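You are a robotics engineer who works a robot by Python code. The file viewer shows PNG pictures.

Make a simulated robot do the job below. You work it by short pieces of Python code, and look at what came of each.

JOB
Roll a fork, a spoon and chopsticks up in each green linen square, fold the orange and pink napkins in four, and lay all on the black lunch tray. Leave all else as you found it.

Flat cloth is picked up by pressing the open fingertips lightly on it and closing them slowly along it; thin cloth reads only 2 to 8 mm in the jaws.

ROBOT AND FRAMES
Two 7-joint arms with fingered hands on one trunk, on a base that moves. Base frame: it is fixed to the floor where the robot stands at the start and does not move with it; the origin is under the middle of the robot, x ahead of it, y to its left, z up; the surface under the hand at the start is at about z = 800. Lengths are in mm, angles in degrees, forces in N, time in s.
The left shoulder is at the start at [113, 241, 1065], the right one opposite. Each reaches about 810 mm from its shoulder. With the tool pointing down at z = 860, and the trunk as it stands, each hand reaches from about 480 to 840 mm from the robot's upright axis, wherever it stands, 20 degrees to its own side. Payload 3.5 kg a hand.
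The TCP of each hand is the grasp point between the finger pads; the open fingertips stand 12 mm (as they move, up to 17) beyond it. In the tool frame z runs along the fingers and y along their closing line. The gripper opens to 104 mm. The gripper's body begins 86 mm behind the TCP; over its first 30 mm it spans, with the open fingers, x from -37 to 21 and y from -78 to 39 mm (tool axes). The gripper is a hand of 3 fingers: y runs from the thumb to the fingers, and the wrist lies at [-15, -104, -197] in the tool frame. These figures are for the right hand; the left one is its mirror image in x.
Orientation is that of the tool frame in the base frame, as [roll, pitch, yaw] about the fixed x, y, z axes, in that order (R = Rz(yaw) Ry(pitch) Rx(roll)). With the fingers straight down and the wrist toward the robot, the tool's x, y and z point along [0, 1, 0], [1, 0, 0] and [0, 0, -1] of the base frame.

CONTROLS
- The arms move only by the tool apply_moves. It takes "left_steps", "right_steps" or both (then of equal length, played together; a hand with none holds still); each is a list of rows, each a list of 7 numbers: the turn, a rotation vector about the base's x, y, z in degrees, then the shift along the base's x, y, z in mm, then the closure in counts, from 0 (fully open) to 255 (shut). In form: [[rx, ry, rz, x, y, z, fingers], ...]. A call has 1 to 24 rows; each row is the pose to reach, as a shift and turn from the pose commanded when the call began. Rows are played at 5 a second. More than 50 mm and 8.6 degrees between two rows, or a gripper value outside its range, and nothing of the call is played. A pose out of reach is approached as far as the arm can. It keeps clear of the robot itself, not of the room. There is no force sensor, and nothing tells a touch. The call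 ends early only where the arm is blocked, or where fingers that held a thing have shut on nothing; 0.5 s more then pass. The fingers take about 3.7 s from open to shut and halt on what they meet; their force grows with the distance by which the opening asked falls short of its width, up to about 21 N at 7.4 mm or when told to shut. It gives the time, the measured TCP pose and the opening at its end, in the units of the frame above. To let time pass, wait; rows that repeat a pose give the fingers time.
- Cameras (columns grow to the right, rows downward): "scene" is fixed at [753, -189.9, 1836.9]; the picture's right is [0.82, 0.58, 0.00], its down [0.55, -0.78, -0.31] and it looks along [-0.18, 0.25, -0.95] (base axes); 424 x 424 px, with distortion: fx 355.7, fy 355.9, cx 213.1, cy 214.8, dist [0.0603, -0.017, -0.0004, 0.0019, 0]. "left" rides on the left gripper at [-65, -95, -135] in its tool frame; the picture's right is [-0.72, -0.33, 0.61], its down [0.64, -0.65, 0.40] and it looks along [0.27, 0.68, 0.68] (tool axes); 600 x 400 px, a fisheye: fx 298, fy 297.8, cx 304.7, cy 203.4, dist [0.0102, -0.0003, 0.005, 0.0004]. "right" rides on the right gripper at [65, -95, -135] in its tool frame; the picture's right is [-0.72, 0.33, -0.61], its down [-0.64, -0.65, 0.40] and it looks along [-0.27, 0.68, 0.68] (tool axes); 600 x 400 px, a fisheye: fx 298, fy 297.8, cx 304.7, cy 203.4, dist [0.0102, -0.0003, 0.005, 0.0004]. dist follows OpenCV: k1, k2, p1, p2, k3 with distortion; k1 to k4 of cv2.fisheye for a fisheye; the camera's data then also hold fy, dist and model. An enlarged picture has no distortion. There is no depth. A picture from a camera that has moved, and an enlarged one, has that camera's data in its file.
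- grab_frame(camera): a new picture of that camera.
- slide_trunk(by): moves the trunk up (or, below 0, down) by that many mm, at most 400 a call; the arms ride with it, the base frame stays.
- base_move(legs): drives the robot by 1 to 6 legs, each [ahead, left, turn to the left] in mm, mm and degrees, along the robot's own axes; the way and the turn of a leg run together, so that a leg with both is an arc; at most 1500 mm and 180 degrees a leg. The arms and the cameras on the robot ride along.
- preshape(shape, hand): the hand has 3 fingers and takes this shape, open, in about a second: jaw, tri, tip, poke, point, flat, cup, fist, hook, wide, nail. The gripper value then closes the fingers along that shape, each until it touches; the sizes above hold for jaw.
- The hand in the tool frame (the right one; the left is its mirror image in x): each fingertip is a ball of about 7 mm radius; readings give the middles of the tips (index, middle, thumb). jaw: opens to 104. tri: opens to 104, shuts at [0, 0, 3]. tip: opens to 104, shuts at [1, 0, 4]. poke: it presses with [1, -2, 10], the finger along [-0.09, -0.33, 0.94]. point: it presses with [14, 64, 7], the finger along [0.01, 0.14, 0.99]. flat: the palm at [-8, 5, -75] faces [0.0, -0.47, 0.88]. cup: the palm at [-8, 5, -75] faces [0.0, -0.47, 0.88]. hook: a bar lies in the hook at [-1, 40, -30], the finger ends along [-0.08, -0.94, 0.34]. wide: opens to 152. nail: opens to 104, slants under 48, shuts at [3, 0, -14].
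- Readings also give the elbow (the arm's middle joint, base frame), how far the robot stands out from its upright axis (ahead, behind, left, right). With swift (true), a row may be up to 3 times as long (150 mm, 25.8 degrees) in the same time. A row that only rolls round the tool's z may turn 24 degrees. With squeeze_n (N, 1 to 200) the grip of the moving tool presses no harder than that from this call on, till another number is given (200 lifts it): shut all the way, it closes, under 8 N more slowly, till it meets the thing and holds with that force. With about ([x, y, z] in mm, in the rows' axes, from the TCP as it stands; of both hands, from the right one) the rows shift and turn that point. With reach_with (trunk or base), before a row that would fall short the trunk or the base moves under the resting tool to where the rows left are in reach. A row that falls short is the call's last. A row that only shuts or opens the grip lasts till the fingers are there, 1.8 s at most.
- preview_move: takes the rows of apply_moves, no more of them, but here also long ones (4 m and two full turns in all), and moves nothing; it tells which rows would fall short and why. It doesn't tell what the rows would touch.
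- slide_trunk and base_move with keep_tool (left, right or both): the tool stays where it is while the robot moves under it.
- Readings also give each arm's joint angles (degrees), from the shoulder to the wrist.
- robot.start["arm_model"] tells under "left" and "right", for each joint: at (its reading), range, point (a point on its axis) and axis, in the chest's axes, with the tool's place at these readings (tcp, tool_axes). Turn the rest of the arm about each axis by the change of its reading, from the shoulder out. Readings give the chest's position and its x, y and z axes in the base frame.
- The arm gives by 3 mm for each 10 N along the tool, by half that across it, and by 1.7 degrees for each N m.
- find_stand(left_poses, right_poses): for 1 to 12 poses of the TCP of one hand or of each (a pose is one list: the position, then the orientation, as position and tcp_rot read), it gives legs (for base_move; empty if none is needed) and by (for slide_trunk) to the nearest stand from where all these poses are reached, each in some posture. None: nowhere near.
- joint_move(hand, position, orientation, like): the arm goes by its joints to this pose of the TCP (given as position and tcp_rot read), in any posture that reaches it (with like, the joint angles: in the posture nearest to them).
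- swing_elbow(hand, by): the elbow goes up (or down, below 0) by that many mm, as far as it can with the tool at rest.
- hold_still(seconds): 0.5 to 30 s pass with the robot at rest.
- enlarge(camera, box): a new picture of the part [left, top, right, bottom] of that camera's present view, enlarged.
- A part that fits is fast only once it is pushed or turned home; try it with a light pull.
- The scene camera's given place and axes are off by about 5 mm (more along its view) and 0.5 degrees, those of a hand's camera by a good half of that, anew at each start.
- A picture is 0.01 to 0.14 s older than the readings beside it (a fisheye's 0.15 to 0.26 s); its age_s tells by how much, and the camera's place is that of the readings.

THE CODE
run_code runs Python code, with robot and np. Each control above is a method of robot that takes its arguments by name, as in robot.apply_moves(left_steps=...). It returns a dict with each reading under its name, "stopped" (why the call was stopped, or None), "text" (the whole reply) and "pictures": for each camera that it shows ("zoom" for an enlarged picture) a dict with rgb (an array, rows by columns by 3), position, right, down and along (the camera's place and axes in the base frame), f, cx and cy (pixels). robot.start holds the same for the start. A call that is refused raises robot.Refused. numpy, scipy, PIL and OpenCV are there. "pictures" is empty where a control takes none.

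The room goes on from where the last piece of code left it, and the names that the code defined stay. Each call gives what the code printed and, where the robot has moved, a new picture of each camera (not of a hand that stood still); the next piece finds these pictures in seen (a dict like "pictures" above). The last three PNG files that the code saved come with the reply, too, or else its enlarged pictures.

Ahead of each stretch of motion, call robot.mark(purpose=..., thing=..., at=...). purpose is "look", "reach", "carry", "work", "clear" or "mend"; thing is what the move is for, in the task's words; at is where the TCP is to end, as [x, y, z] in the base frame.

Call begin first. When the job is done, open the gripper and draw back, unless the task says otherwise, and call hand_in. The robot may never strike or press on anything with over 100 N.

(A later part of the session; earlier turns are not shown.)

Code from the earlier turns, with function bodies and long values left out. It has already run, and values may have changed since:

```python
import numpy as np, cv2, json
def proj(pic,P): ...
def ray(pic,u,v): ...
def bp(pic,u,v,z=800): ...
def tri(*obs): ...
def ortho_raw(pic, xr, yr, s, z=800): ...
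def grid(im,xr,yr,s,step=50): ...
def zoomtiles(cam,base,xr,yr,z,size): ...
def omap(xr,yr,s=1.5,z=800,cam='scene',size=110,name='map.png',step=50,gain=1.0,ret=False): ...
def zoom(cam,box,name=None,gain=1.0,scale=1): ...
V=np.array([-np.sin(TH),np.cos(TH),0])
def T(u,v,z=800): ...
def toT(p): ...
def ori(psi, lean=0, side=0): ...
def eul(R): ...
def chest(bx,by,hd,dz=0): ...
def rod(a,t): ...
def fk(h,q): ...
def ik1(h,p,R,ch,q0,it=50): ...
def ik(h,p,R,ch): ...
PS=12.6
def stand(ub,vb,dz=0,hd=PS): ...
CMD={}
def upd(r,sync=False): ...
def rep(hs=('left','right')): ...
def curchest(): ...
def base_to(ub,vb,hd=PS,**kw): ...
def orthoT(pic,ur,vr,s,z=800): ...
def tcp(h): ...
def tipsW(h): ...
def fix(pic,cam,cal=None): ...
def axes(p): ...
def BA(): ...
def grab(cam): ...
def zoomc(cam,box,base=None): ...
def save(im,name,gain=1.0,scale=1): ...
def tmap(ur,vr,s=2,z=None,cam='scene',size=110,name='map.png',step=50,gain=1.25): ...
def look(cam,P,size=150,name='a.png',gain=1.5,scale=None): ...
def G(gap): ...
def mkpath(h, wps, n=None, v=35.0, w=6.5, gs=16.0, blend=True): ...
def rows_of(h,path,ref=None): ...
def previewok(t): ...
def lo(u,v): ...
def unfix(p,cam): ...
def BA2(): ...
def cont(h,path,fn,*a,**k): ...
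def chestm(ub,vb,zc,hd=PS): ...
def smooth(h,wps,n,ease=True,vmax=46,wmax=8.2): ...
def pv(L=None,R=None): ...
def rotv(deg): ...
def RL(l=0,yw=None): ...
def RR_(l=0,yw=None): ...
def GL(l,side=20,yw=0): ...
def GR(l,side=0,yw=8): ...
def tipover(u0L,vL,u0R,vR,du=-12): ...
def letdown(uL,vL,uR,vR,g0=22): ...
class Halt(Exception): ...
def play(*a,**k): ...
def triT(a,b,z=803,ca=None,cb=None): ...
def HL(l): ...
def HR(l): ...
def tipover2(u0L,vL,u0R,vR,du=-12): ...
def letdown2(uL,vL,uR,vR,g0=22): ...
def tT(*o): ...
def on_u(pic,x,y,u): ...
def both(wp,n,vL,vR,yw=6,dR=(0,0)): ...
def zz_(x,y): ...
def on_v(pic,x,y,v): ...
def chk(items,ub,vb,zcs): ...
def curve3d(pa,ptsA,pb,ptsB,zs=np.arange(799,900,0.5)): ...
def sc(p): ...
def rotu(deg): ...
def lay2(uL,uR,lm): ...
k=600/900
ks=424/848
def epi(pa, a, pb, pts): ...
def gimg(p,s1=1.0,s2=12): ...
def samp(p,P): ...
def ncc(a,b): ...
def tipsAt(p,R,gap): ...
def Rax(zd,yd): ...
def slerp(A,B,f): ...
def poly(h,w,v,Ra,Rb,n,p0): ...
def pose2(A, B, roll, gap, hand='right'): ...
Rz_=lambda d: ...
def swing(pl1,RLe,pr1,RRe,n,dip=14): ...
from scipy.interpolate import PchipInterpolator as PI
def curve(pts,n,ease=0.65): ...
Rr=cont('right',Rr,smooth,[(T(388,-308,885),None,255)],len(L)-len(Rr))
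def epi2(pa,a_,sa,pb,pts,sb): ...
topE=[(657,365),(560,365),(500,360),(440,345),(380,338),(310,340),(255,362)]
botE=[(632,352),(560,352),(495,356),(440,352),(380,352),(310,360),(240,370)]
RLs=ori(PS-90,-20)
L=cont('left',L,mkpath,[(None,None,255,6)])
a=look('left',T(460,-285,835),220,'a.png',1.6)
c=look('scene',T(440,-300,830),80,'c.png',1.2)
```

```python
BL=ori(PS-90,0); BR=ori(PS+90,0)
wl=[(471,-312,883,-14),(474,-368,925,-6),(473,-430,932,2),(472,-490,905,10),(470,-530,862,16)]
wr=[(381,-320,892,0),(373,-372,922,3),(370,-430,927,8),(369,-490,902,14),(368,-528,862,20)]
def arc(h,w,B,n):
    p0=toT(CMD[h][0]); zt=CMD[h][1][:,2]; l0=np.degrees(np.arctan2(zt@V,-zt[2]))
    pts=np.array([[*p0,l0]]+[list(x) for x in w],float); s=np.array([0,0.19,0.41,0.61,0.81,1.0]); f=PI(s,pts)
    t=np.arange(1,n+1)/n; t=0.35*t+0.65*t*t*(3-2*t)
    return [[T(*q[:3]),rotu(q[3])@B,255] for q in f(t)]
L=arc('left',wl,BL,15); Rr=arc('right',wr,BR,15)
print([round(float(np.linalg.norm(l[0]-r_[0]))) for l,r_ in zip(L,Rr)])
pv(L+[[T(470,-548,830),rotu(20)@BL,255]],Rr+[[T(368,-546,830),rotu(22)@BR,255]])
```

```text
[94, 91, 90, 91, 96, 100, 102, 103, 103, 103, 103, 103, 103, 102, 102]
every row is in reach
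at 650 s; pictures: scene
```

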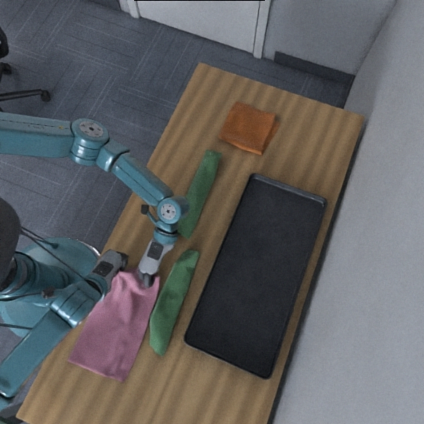

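```python
robot.mark(purpose='work',thing='pink napkin',at=[float(x) for x in L[-1][0]])
try: play(L,Rr)
except Halt: print('halt')
tmap((320,560),(-640,-340),3,z=803,cam='scene',size=90,name='map.png',step=20,gain=1.1)
save(grab('left')['rgb'],'l.png',1.4,1.5); save(grab('right')['rgb'],'r.png',1.3,1.5)
```

```text
left T [ 469.5 -530.2  861.6] err [-0.5 -0.2 -0.4] rot err 0.4 gap 4.3 g 255 tips [[-8.0, 9.0, 4.0], [10.9, 7.1, 2.2], [-1.9, -1.6, 0.0]] q [78, -6, -81, 51, 81, -69, -37] elb [ 306. -269. 1108.]
right T [ 368.6 -528.   861.4] err [ 0.6 -0.  -0.6] rot err 0.1 gap 4.0 g 255 tips [[5.6, 8.4, 3.2], [-11.4, 6.1, 2.7], [0.4, -3.1, 0.8]] q [52, 47, -67, 103, 106, -46, -61] elb [ 193. -894. 1049.]
t 653.1 stopped None
at 653 s; pictures: scene, right, left, map.png, l.png, r.png
```

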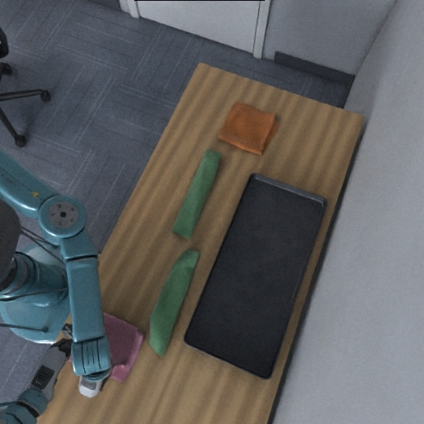

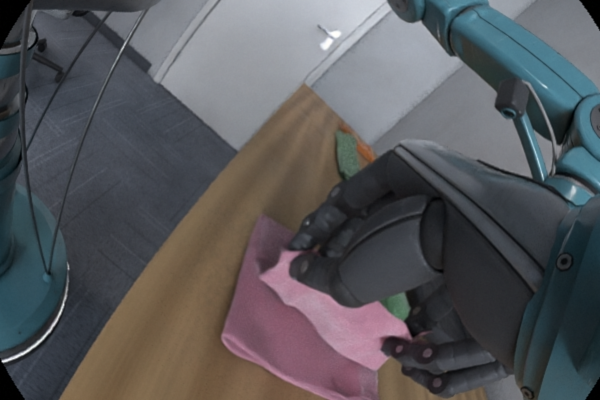

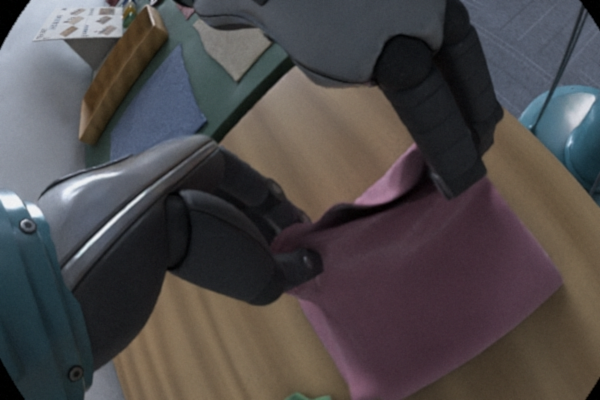

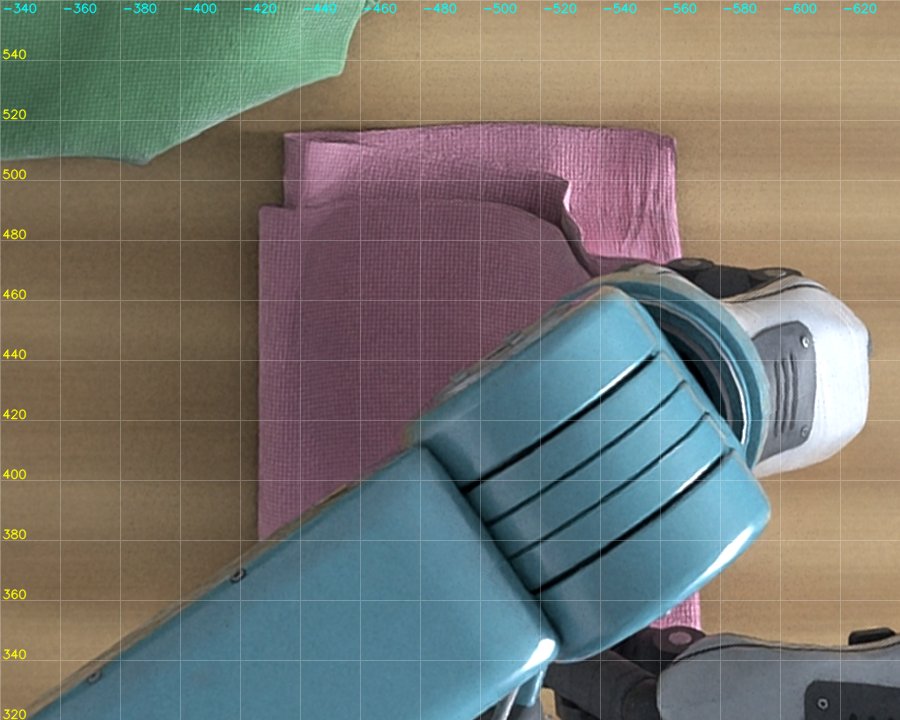

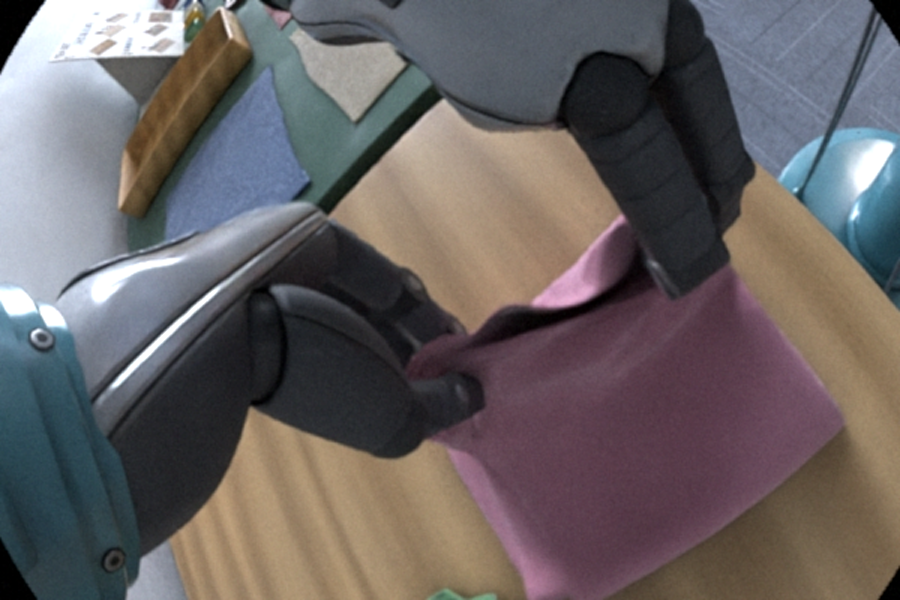

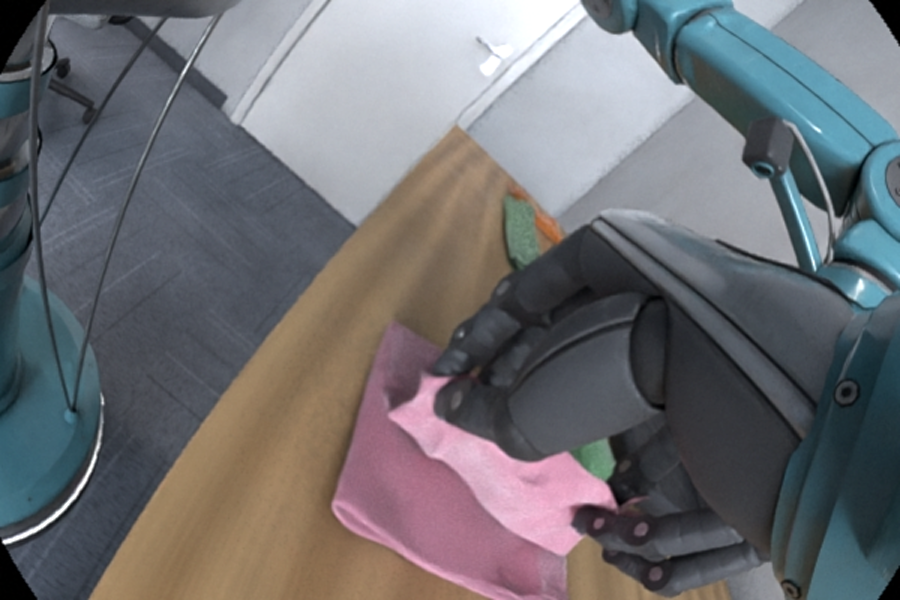

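```python
L=smooth('left',[(T(472,-543,835),rotu(20)@BL,255)],4)
Rr=smooth('right',[(T(368,-543,835),rotu(22)@BR,255)],4)
robot.mark(purpose='work',thing='pink napkin',at=[float(x) for x in L[-1][0]])
try: play(L,Rr)
except Halt: print('halt')
tmap((320,560),(-640,-340),3,z=803,cam='scene',size=90,name='map.png',step=20,gain=1.1)
a=look('left',T(420,-520,820),330,'a.png',1.6)
b=look('right',T(410,-540,820),330,'b.png',1.2)
```

```text
left T [ 471.5 -543.4  834.2] err [-0.5 -0.4 -0.8] rot err 0.2 gap 4.3 g 255 tips [[-8.0, 9.0, 4.0], [10.9, 7.1, 2.2], [-1.9, -1.6, 0.0]] q [78, -15, -86, 34, 84, -67, -42] elb [ 293. -318. 1112.]
right T [ 368.4 -542.5  834.1] err [ 0.4  0.5 -0.9] rot err 0.2 gap 4.0 g 255 tips [[5.6, 8.4, 3.2], [-11.4, 6.1, 2.7], [0.4, -3.1, 0.8]] q [47, 47, -64, 98, 111, -46, -71] elb [ 178. -894. 1036.]
t 654.2 stopped None
at 654 s; pictures: scene, right, left, map.png, a.png, b.png
```

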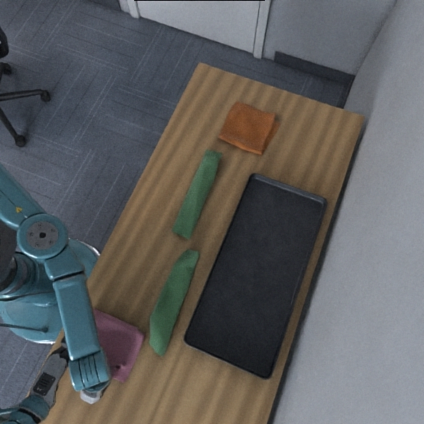

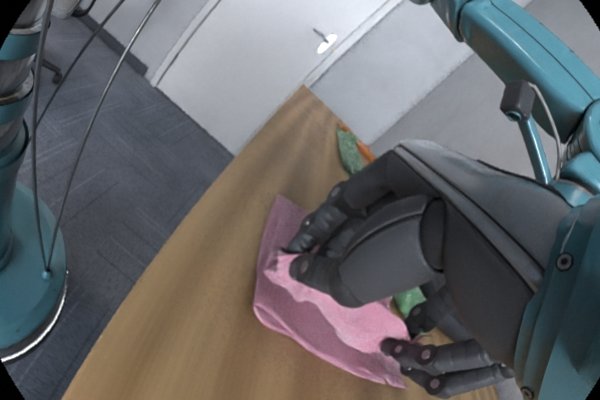

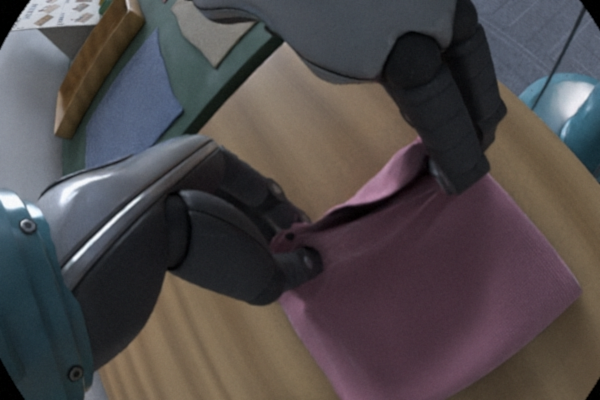

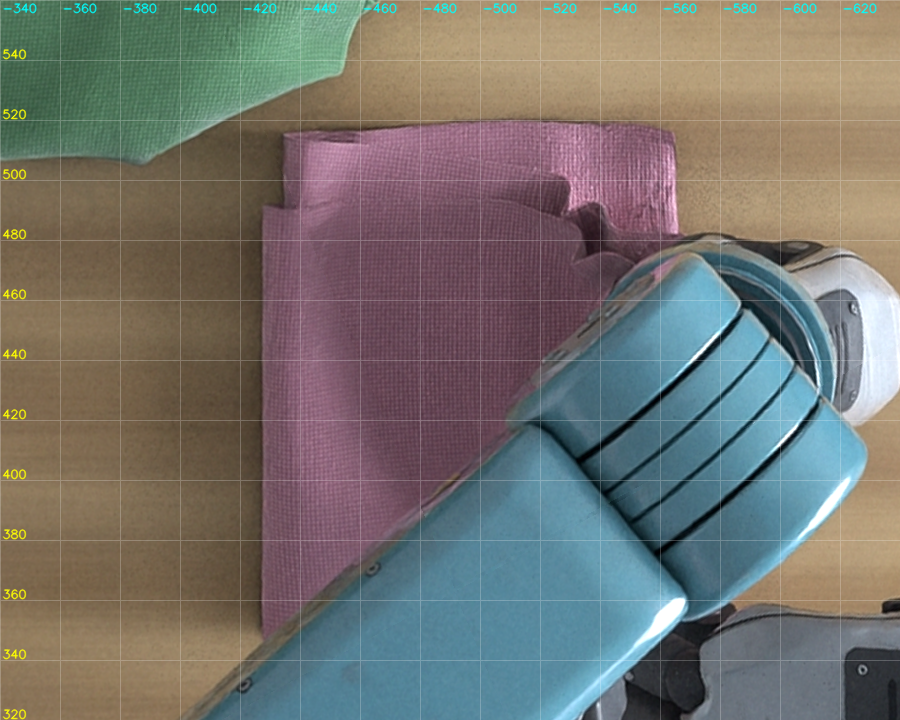

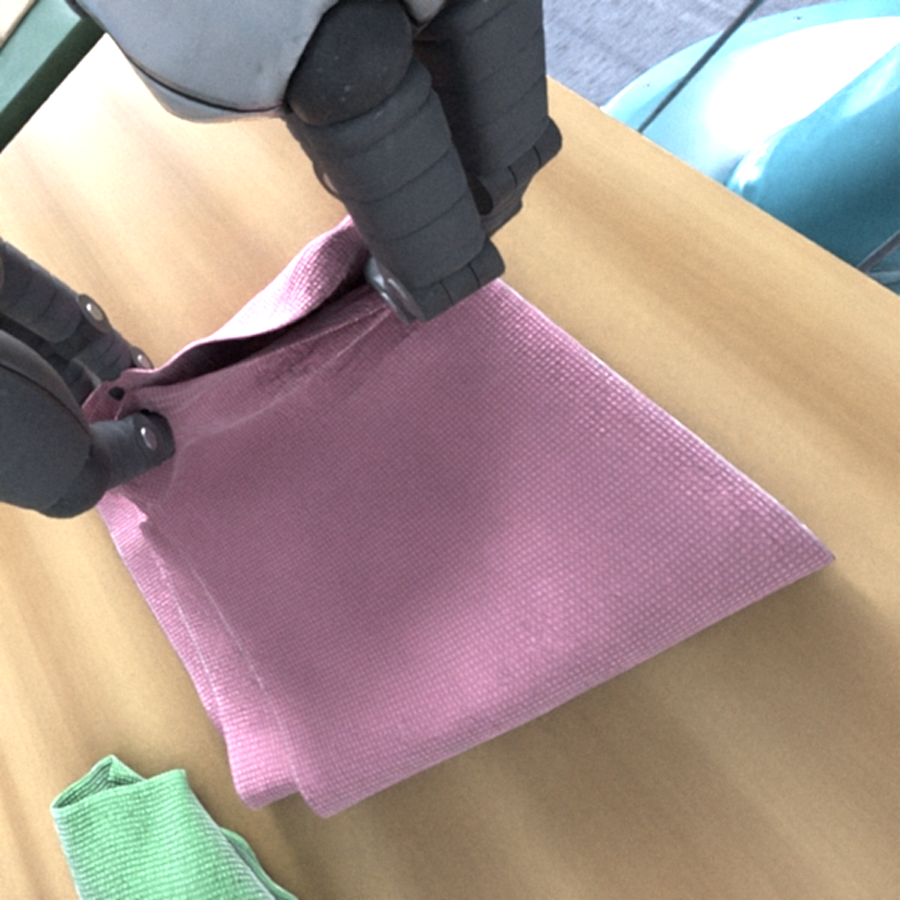

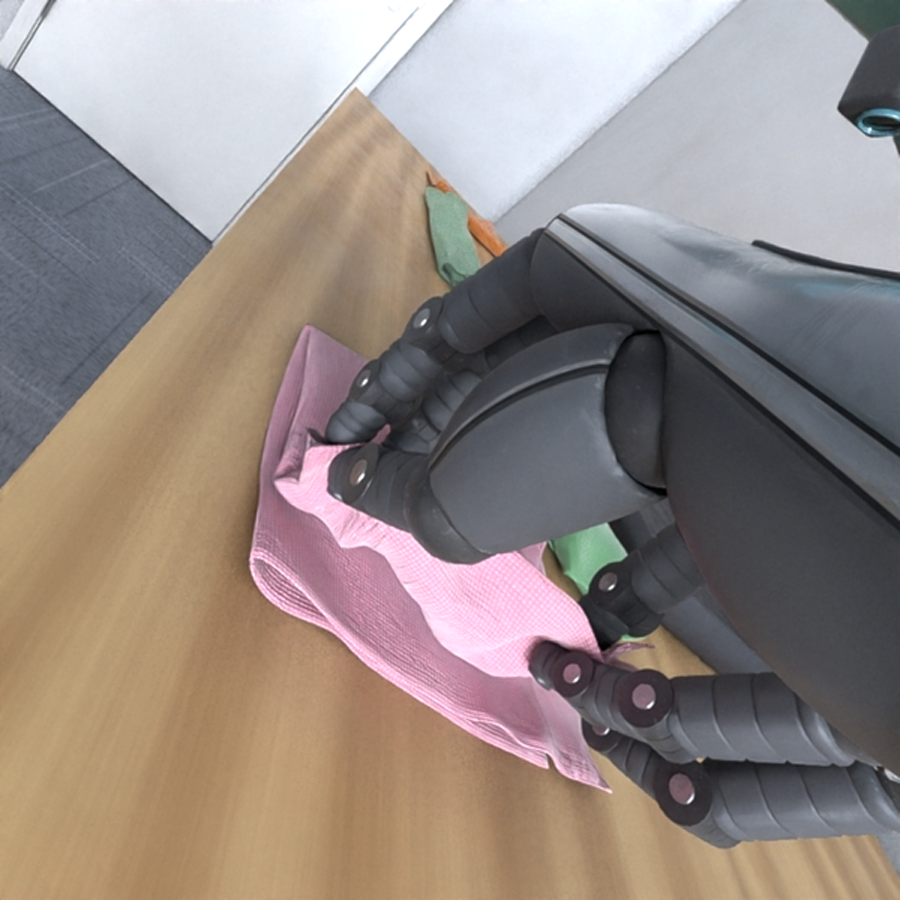

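```python
L=mkpath('left',[(T(473,-552,833),None,255,1),(T(473,-560,835),None,G(16),3),(T(473,-570,846),rotu(16)@BL,G(30),3),(T(468,-566,890),rotu(6)@BL,G(42),3)])
Rr=mkpath('right',[(T(368,-552,833),None,255,1),(T(368,-560,835),None,G(16),3),(T(367,-574,846),rotu(18)@BR,G(30),3),(T(360,-590,890),rotu(8)@BR,G(42),3)])
pv(L,Rr)
```

```text
every row is in reach
at 654 s; pictures: scene
```

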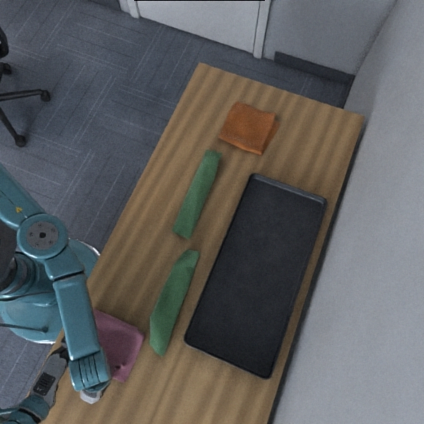

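```python
robot.mark(purpose='clear',thing='pink napkin',at=[float(x) for x in L[-1][0]])
try: play(L,Rr)
except Halt: print('halt')
a=look('left',T(420,-510,810),300,'a.png',1.6)
b=look('right',T(420,-520,810),300,'b.png',1.2)
```

```text
left T [ 467.7 -566.3  889.8] err [-0.3 -0.3 -0.2] rot err 0.2 gap 41.0 g 152 tips [[-6.2, 27.8, 3.9], [10.5, 27.7, 4.5], [0.2, -28.2, 2.5]] q [82, -4, -85, 54, 92, -60, -37] elb [ 312. -262. 1124.]
right T [ 360.2 -589.9  889.3] err [ 0.2  0.1 -0.7] rot err 0.1 gap 41.4 g 152 tips [[6.4, 28.0, 4.6], [-10.6, 28.0, 3.9], [-0.8, -29.1, 2.4]] q [60, 55, -68, 111, 99, -54, -49] elb [ 185. -925. 1091.]
t 656.7 stopped None
at 657 s; pictures: scene, right, left, a.png, b.png
```

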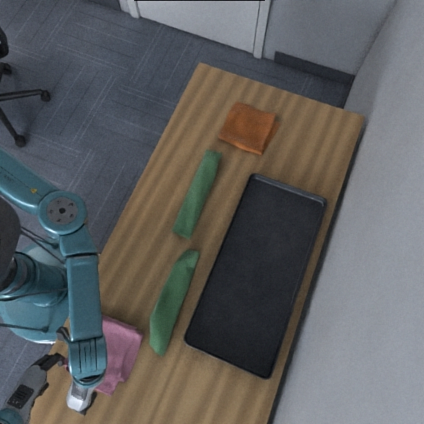

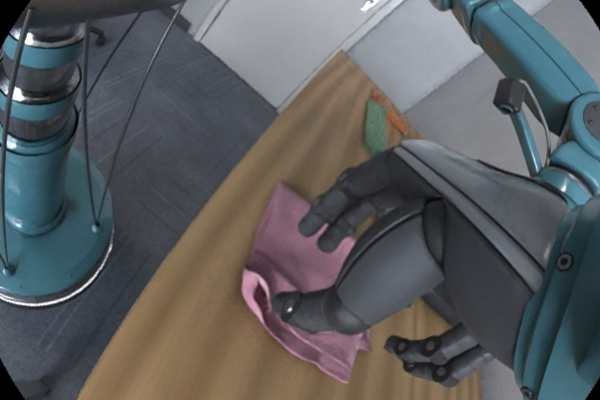

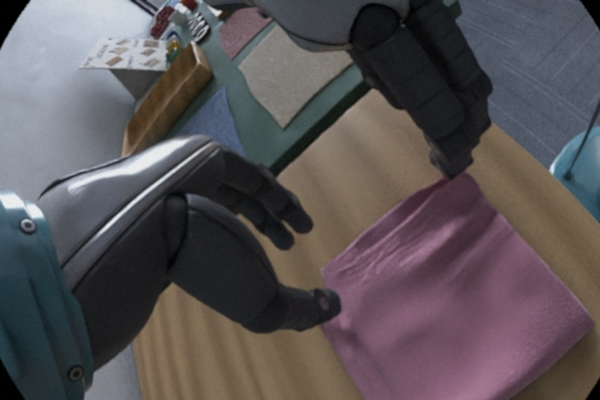

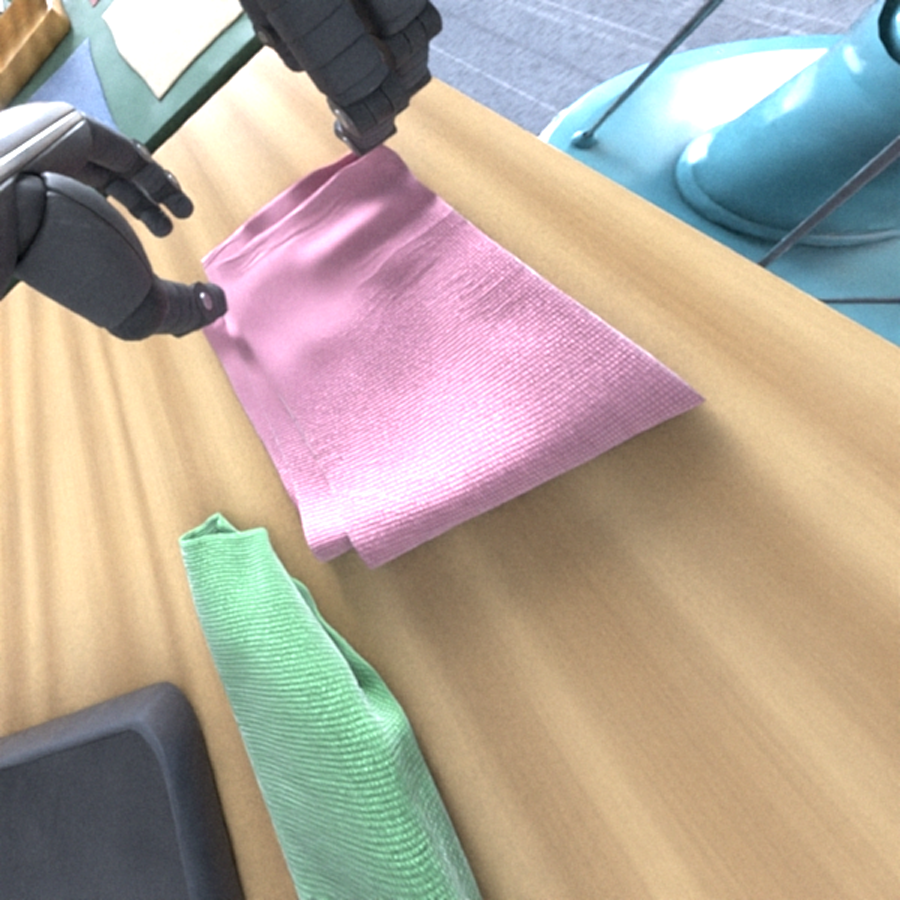

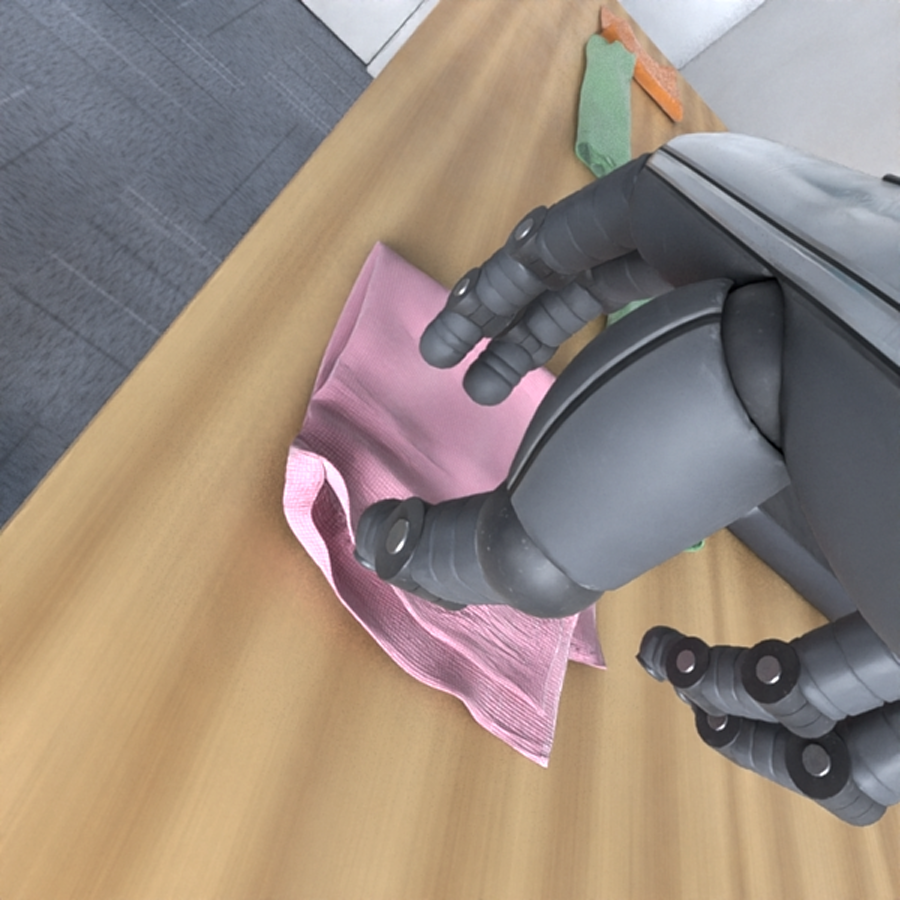

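```python
tmap((320,910),(-660,420),1.25,z=803,cam='scene',size=150,name='map.png',step=50,gain=1.35)
tmap((320,560),(-640,-380),3,z=808,cam='right',size=260,name='b.png',step=20,gain=1.1)
tmap((320,560),(-640,-380),3,z=808,cam='left',size=260,name='a.png',step=20,gain=1.3)
```

```text
at 657 s; pictures: map.png, b.png, a.png
```

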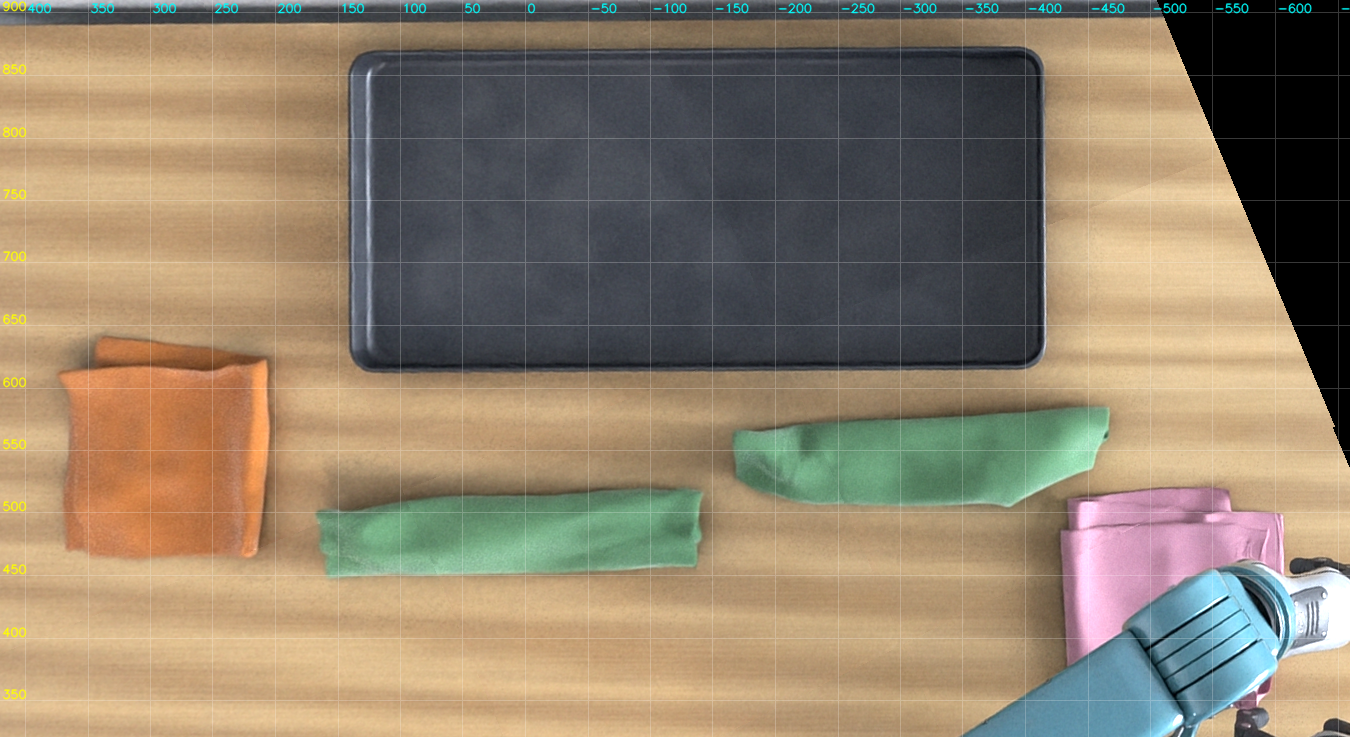

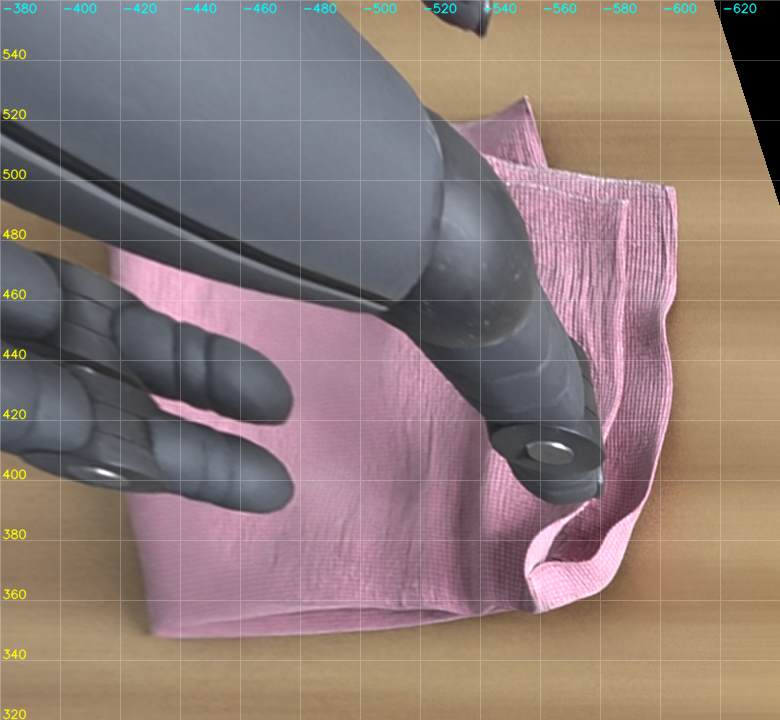

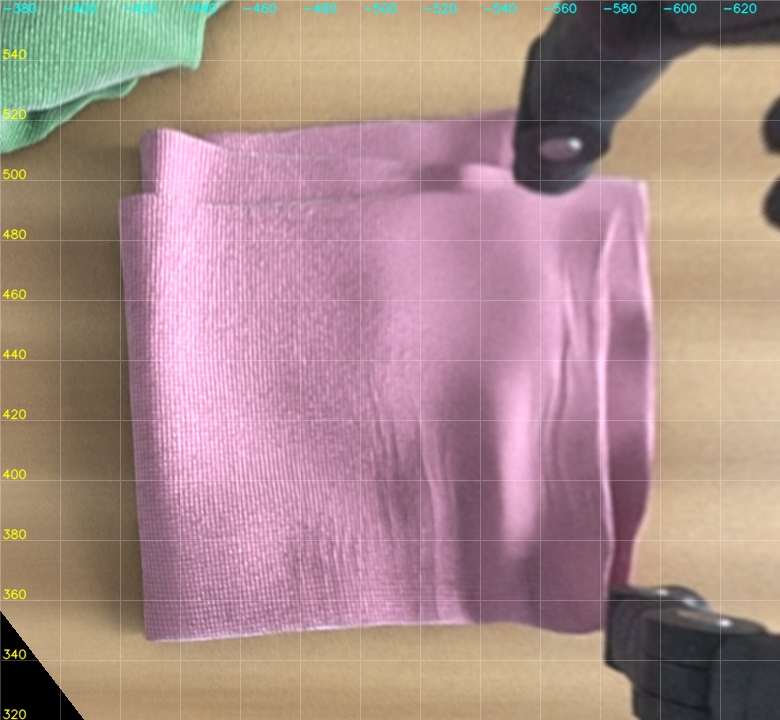

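```python
for ub in (100,120):
  for zc in (1150,1110,1070):
    ch=chestm(ub,0,zc); out=[]
    for l in (-1.5,-15,-28):
        best=None
        for u in range(740,920,10):
            q,err,mg,jt=ik('right',T(u,-127,828),RR_(l,5),ch)[:4]
            if err<1 and mg>6: best=u
        out.append((l,best))
    for sd in (0,-15,-30):
      for dv in (0,-120,-240):
        best=None
        for u in range(700,920,10):
            q,err,mg,jt=ik('right',T(u,dv,828),rotv(sd)@BR,ch)[:4]
            if err<1 and mg>6: best=u
        out.append(('opp',sd,dv,best))
    print(ub,zc,out)
```

```text
100 1150 [(-1.5, 850), (-15, 890), (-28, 910), ('opp', 0, 0, 720), ('opp', 0, -120, 740), ('opp', 0, -240, 730), ('opp', -15, 0, 770), ('opp', -15, -120, 790), ('opp', -15, -240, 780), ('opp', -30, 0, 820), ('opp', -30, -120, 830), ('opp', -30, -240, 830)]
100 1110 [(-1.5, 870), (-15, 910), (-28, 910), ('opp', 0, 0, 740), ('opp', 0, -120, 760), ('opp', 0, -240, 750), ('opp', -15, 0, 790), ('opp', -15, -120, 810), ('opp', -15, -240, 800), ('opp', -30, 0, 840), ('opp', -30, -120, 860), ('opp', -30, -240, 850)]
100 1070 [(-1.5, 890), (-15, 910), (-28, 910), ('opp', 0, 0, 760), ('opp', 0, -120, 780), ('opp', 0, -240, 770), ('opp', -15, 0, 810), ('opp', -15, -120, 830), ('opp', -15, -240, 820), ('opp', -30, 0, 860), ('opp', -30, -120, 870), ('opp', -30, -240, 860)]
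120 1150 [(-1.5, 870), (-15, 910), (-28, 910), ('opp', 0, 0, 740), ('opp', 0, -120, 760), ('opp', 0, -240, 750), ('opp', -15, 0, 790), ('opp', -15, -120, 810), ('opp', -15, -240, 800), ('opp', -30, 0, 840), ('opp', -30, -120, 850), ('opp', -30, -240, 850)]
120 1110 [(-1.5, 890), (-15, 910), (-28, 910), ('opp', 0, 0, 760), ('opp', 0, -120, 780), ('opp', 0, -240, 770), ('opp', -15, 0, 810), ('opp', -15, -120, 830), ('opp', -15, -240, 820), ('opp', -30, 0, 860), ('opp', -30, -120, 880), ('opp', -30, -240, 870)]
120 1070 [(-1.5, 910), (-15, 910), (-28, 910), ('opp', 0, 0, 780), ('opp', 0, -120, 800), ('opp', 0, -240, 790), ('opp', -15, 0, 830), ('opp', -15, -120, 850), ('opp', -15, -240, 840), ('opp', -30, 0, 880), ('opp', -30, -120, 890), ('opp', -30, -240, 880)]
at 657 s; pictures: none, as the robot has not moved
```

```python
L=smooth('left',[(T(473,-500,892),rotu(2)@BL,G(40)),(T(475,-440,862),BL,G(38))],8)
Rr=smooth('right',[(T(368,-510,892),rotu(3)@BR,G(40)),(T(372,-440,862),BR,G(38))],len(L))
n=max(len(L),len(Rr)); L+=[L[-1]]*(n-len(L)); Rr+=[Rr[-1]]*(n-len(Rr))
robot.mark(purpose='reach',thing='pink napkin',at=[float(x) for x in T(475,-440,818)])
a0=look('left',T(420,-435,812),300,None); b0=look('right',T(370,-440,812),150,'c.png',1.3)
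play(L,Rr)
a=look('left',T(440,-440,812),260,'a.png',1.7)
b=look('right',T(380,-450,812),220,'b.png',1.3)
```

```text
left T [ 475.1 -440.9  860.9] err [ 0.1 -0.9 -1.1] rot err 0.4 gap 39.6 g 162 tips [[-6.1, 26.0, 3.4], [10.8, 25.5, 4.7], [-0.7, -26.9, 3.1]] q [75, 19, -80, 72, 96, -58, -47] elb [ 297. -138. 1093.]
right T [ 372.4 -439.2  861.5] err [ 0.4  0.8 -0.5] rot err 0.2 gap 38.9 g 162 tips [[6.0, 26.1, 4.3], [-10.5, 26.3, 3.0], [-0.5, -27.2, 2.8]] q [67, 26, -79, 100, 76, -57, -23] elb [ 272. -799. 1063.]
t 659.4 stopped None
at 659 s; pictures: scene, right, left, c.png, a.png, b.png
```

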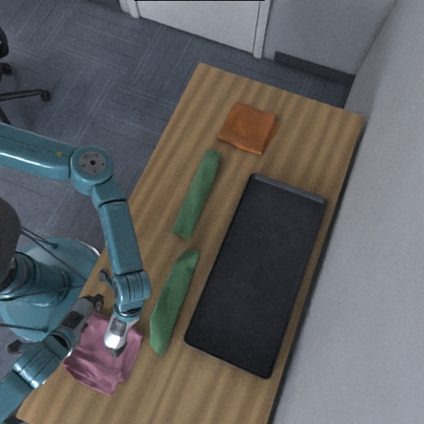

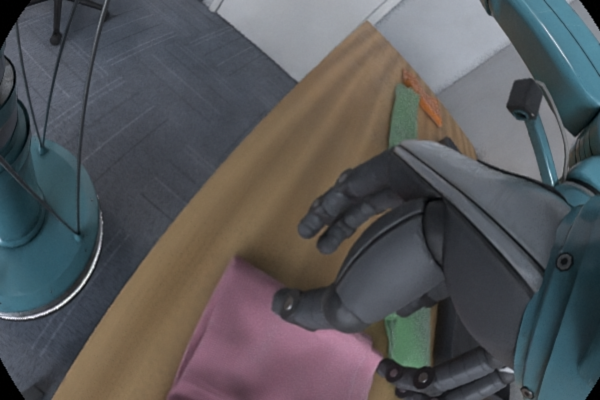

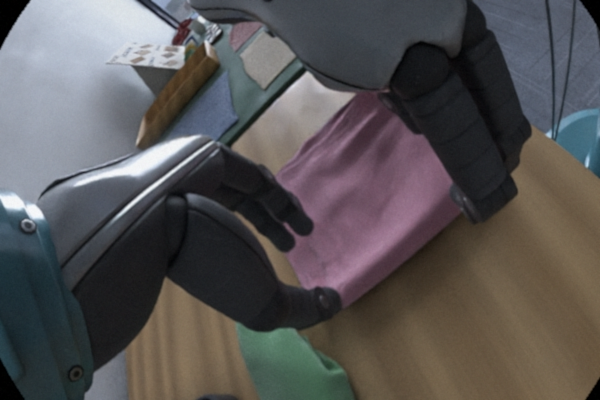

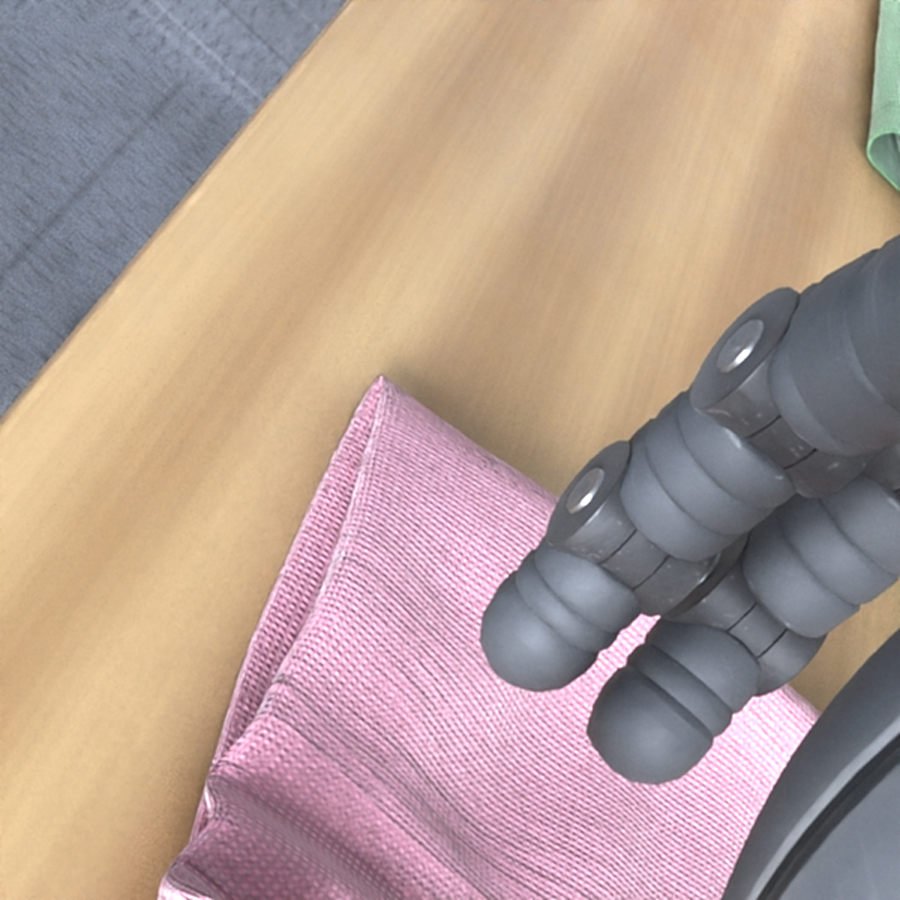

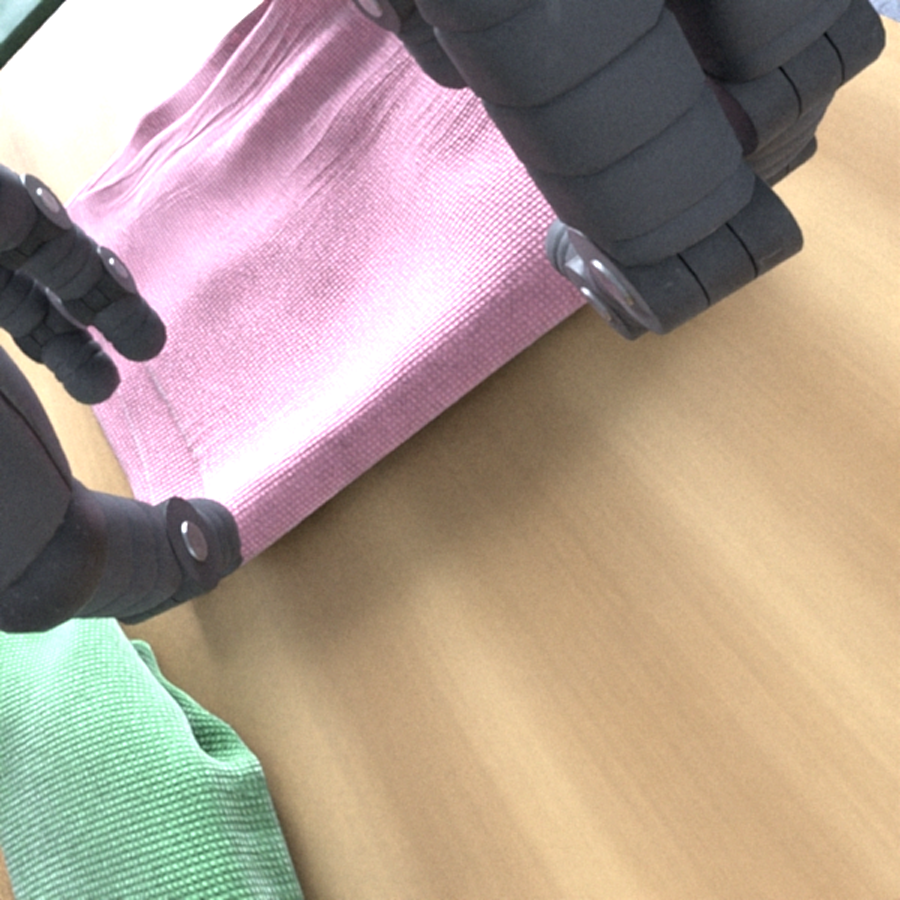

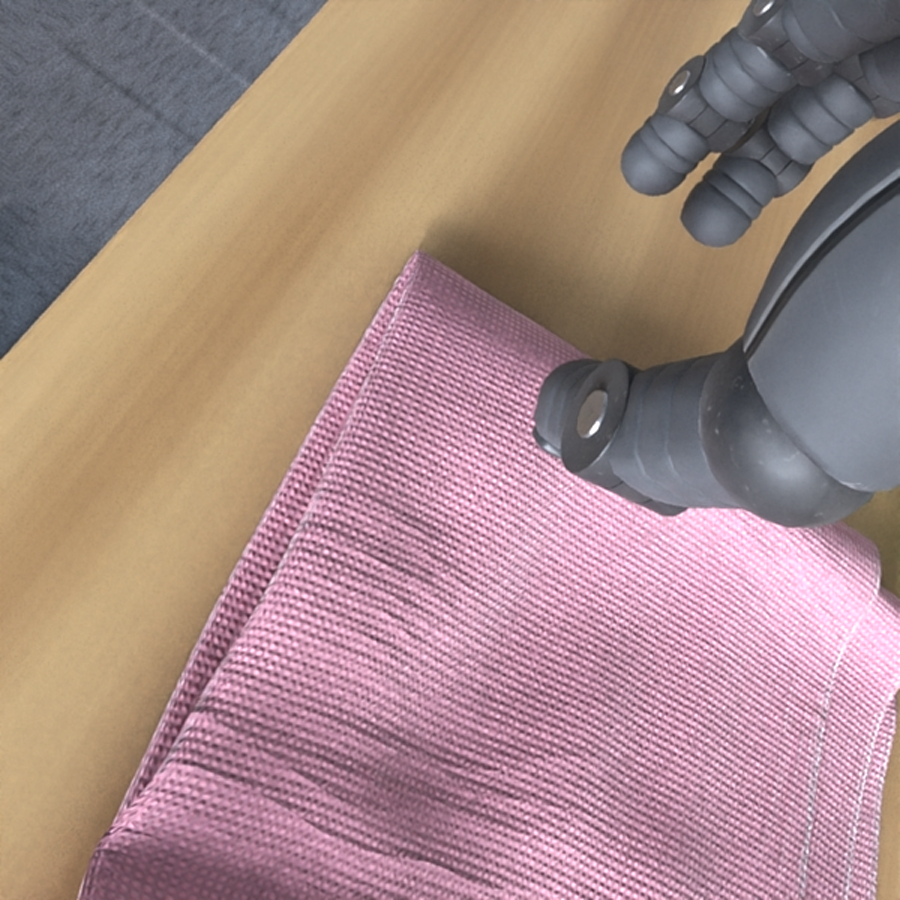

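```python
print('near corner',tT((b0,381*k,377*k),(b,418*k,250*k)))
hemA=[(215,520),(205,490),(195,455),(165,410),(150,370),(135,330)]
for p in [(880,585),(865,610),(850,635),(835,680),(822,740),(812,800)]: print(p,epi(b,p,a,hemA))
# top near edge
e0=[(381,377),(370,450),(345,550),(310,610),(270,690),(255,725)]
for p in [(400,300),(370,380),(330,460),(300,520),(260,600),(205,710)]: print('edge',p,epi(b,p,b0,e0))
for p in [(245,565),(400,445),(580,305)]: print('nose low',[np.round(toT(bp(a,p[0]*k,p[1]*k,z))[:2]).tolist() for z in (802,808,814)])
for p in [(500,305),(580,355),(830,520),(875,550)]: print('nose top',[np.round(toT(bp(b,p[0]*k,p[1]*k,z))[:2]).tolist() for z in (810,818,826,832)])
tmap((320,560),(-640,-380),3,z=808,cam='scene',size=90,name='map.png',step=20,gain=1.1)
```

```text
near corner (array([ 348.7, -431.8,  808.3]), [0.3, 0.3])
(880, 585) (array([ 481.7, -441.6,  830.2]), 0.0, array([197.08333333, 462.29166667]))
(865, 610) (array([ 484.1, -446. ,  824.4]), 0.0, array([196.25 , 459.375]))
(850, 635) (array([ 486.9, -450.3,  818.2]), 0.0, array([195.83333333, 457.91666667]))
(835, 680) (array([ 489.8, -459.1,  812.8]), 0.1, array([187.5 , 443.75]))
(822, 740) (array([ 493.1, -470.8,  808.5]), 0.1, array([173.75 , 423.125]))
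(812, 800) (array([ 494. , -482.6,  807.7]), 0.1, array([160.        , 396.66666667]))
edge (400, 300) (array([ 349.8, -445.9,  812.5]), 0.0, array([376.41666667, 407.41666667]))
edge (370, 380) (array([ 352.3, -464.3,  815.4]), 0.0, array([366.875, 462.5  ]))
edge (330, 460) (array([ 351.2, -483.1,  823.7]), 0.1, array([358.54166667, 495.83333333]))
edge (300, 520) (array([ 350.7, -494.7,  828.5]), 0.0, array([352.29166667, 520.83333333]))
edge (260, 600) (array([ 355.4, -504.6,  815.3]), 0.0, array([308.33333333, 613.33333333]))
edge (205, 710) (array([ 359.6, -519.7,  804. ]), 0.2, array([257.5       , 719.16666667]))
nose low [[494.0, -424.0], [491.0, -422.0], [489.0, -419.0]]
nose low [[440.0, -427.0], [439.0, -424.0], [438.0, -421.0]]
nose low [[386.0, -429.0], [386.0, -427.0], [387.0, -424.0]]
nose top [[371.0, -431.0], [368.0, -436.0], [365.0, -440.0], [363.0, -444.0]]
nose top [[395.0, -429.0], [391.0, -434.0], [387.0, -439.0], [384.0, -442.0]]
nose top [[482.0, -424.0], [474.0, -429.0], [466.0, -433.0], [461.0, -437.0]]
nose top [[500.0, -423.0], [491.0, -427.0], [483.0, -432.0], [476.0, -436.0]]
at 659 s; pictures: map.png
```

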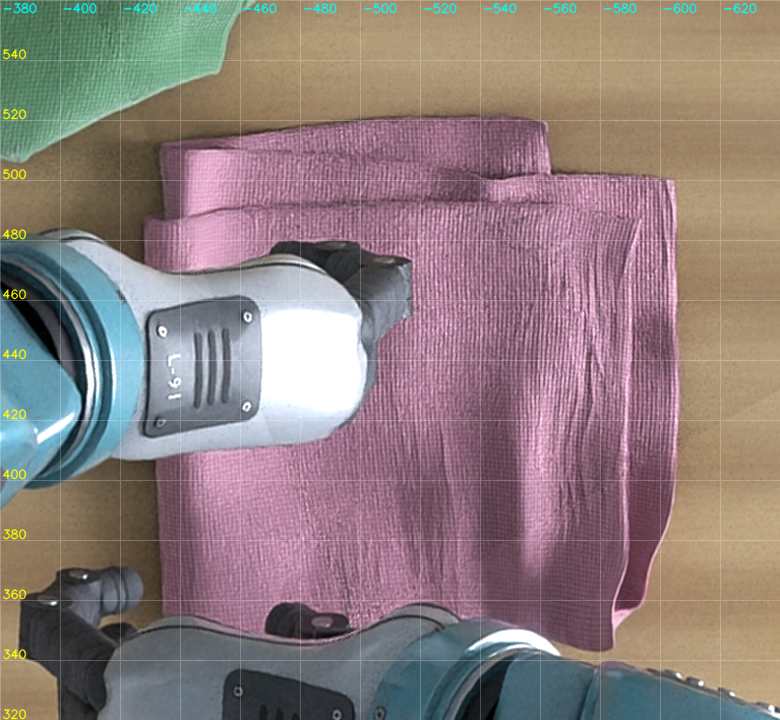

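```python
Rr=smooth('right',[(T(362,-520,895),BR,G(38)),(T(380,-650,925),rotu(8)@BR,G(40))],10)
L=[CMD['left']]*3+smooth('left',[(T(436,-441,852),BL,G(35)),(T(425,-441,835),BL,G(34)),(T(425,-441,819.5),BL,G(34))],9)
L=cont('left',L,mkpath,[(None,None,255,9)])
Rr+=[Rr[-1]]*(len(L)-len(Rr))
robot.mark(purpose='reach',thing='pink napkin',at=[float(x) for x in L[-1][0]])
try: play(L,Rr,squeeze_n=18)
except Halt: print('halt')
a=look('left',T(420,-445,815),260,'a.png',1.7)
b=look('right',T(425,-480,812),260,'b.png',1.3)
tmap((320,560),(-640,-380),3,z=808,cam='scene',size=90,name='map.png',step=20,gain=1.1);
```

```text
left T [ 425.3 -441.8  818.8] err [ 0.3 -0.8 -0.7] rot err 0.3 gap 5.8 g 255 tips [[-5.3, 9.1, 4.4], [10.0, 6.2, 2.0], [-0.6, -2.9, 0.1]] q [70, 24, -85, 83, 89, -50, -40] elb [ 279. -116. 1072.]
right T [ 380.4 -649.4  924.4] err [ 0.4  0.6 -0.6] rot err 0.3 gap 39.6 g 157 tips [[5.5, 26.4, 3.9], [-11.1, 27.2, 4.9], [-0.5, -27.2, 2.8]] q [63, 61, -64, 107, 110, -61, -58] elb [ 170. -945. 1118.]
t 665.5 stopped None
at 666 s; pictures: scene, right, left, a.png, b.png, map.png
```

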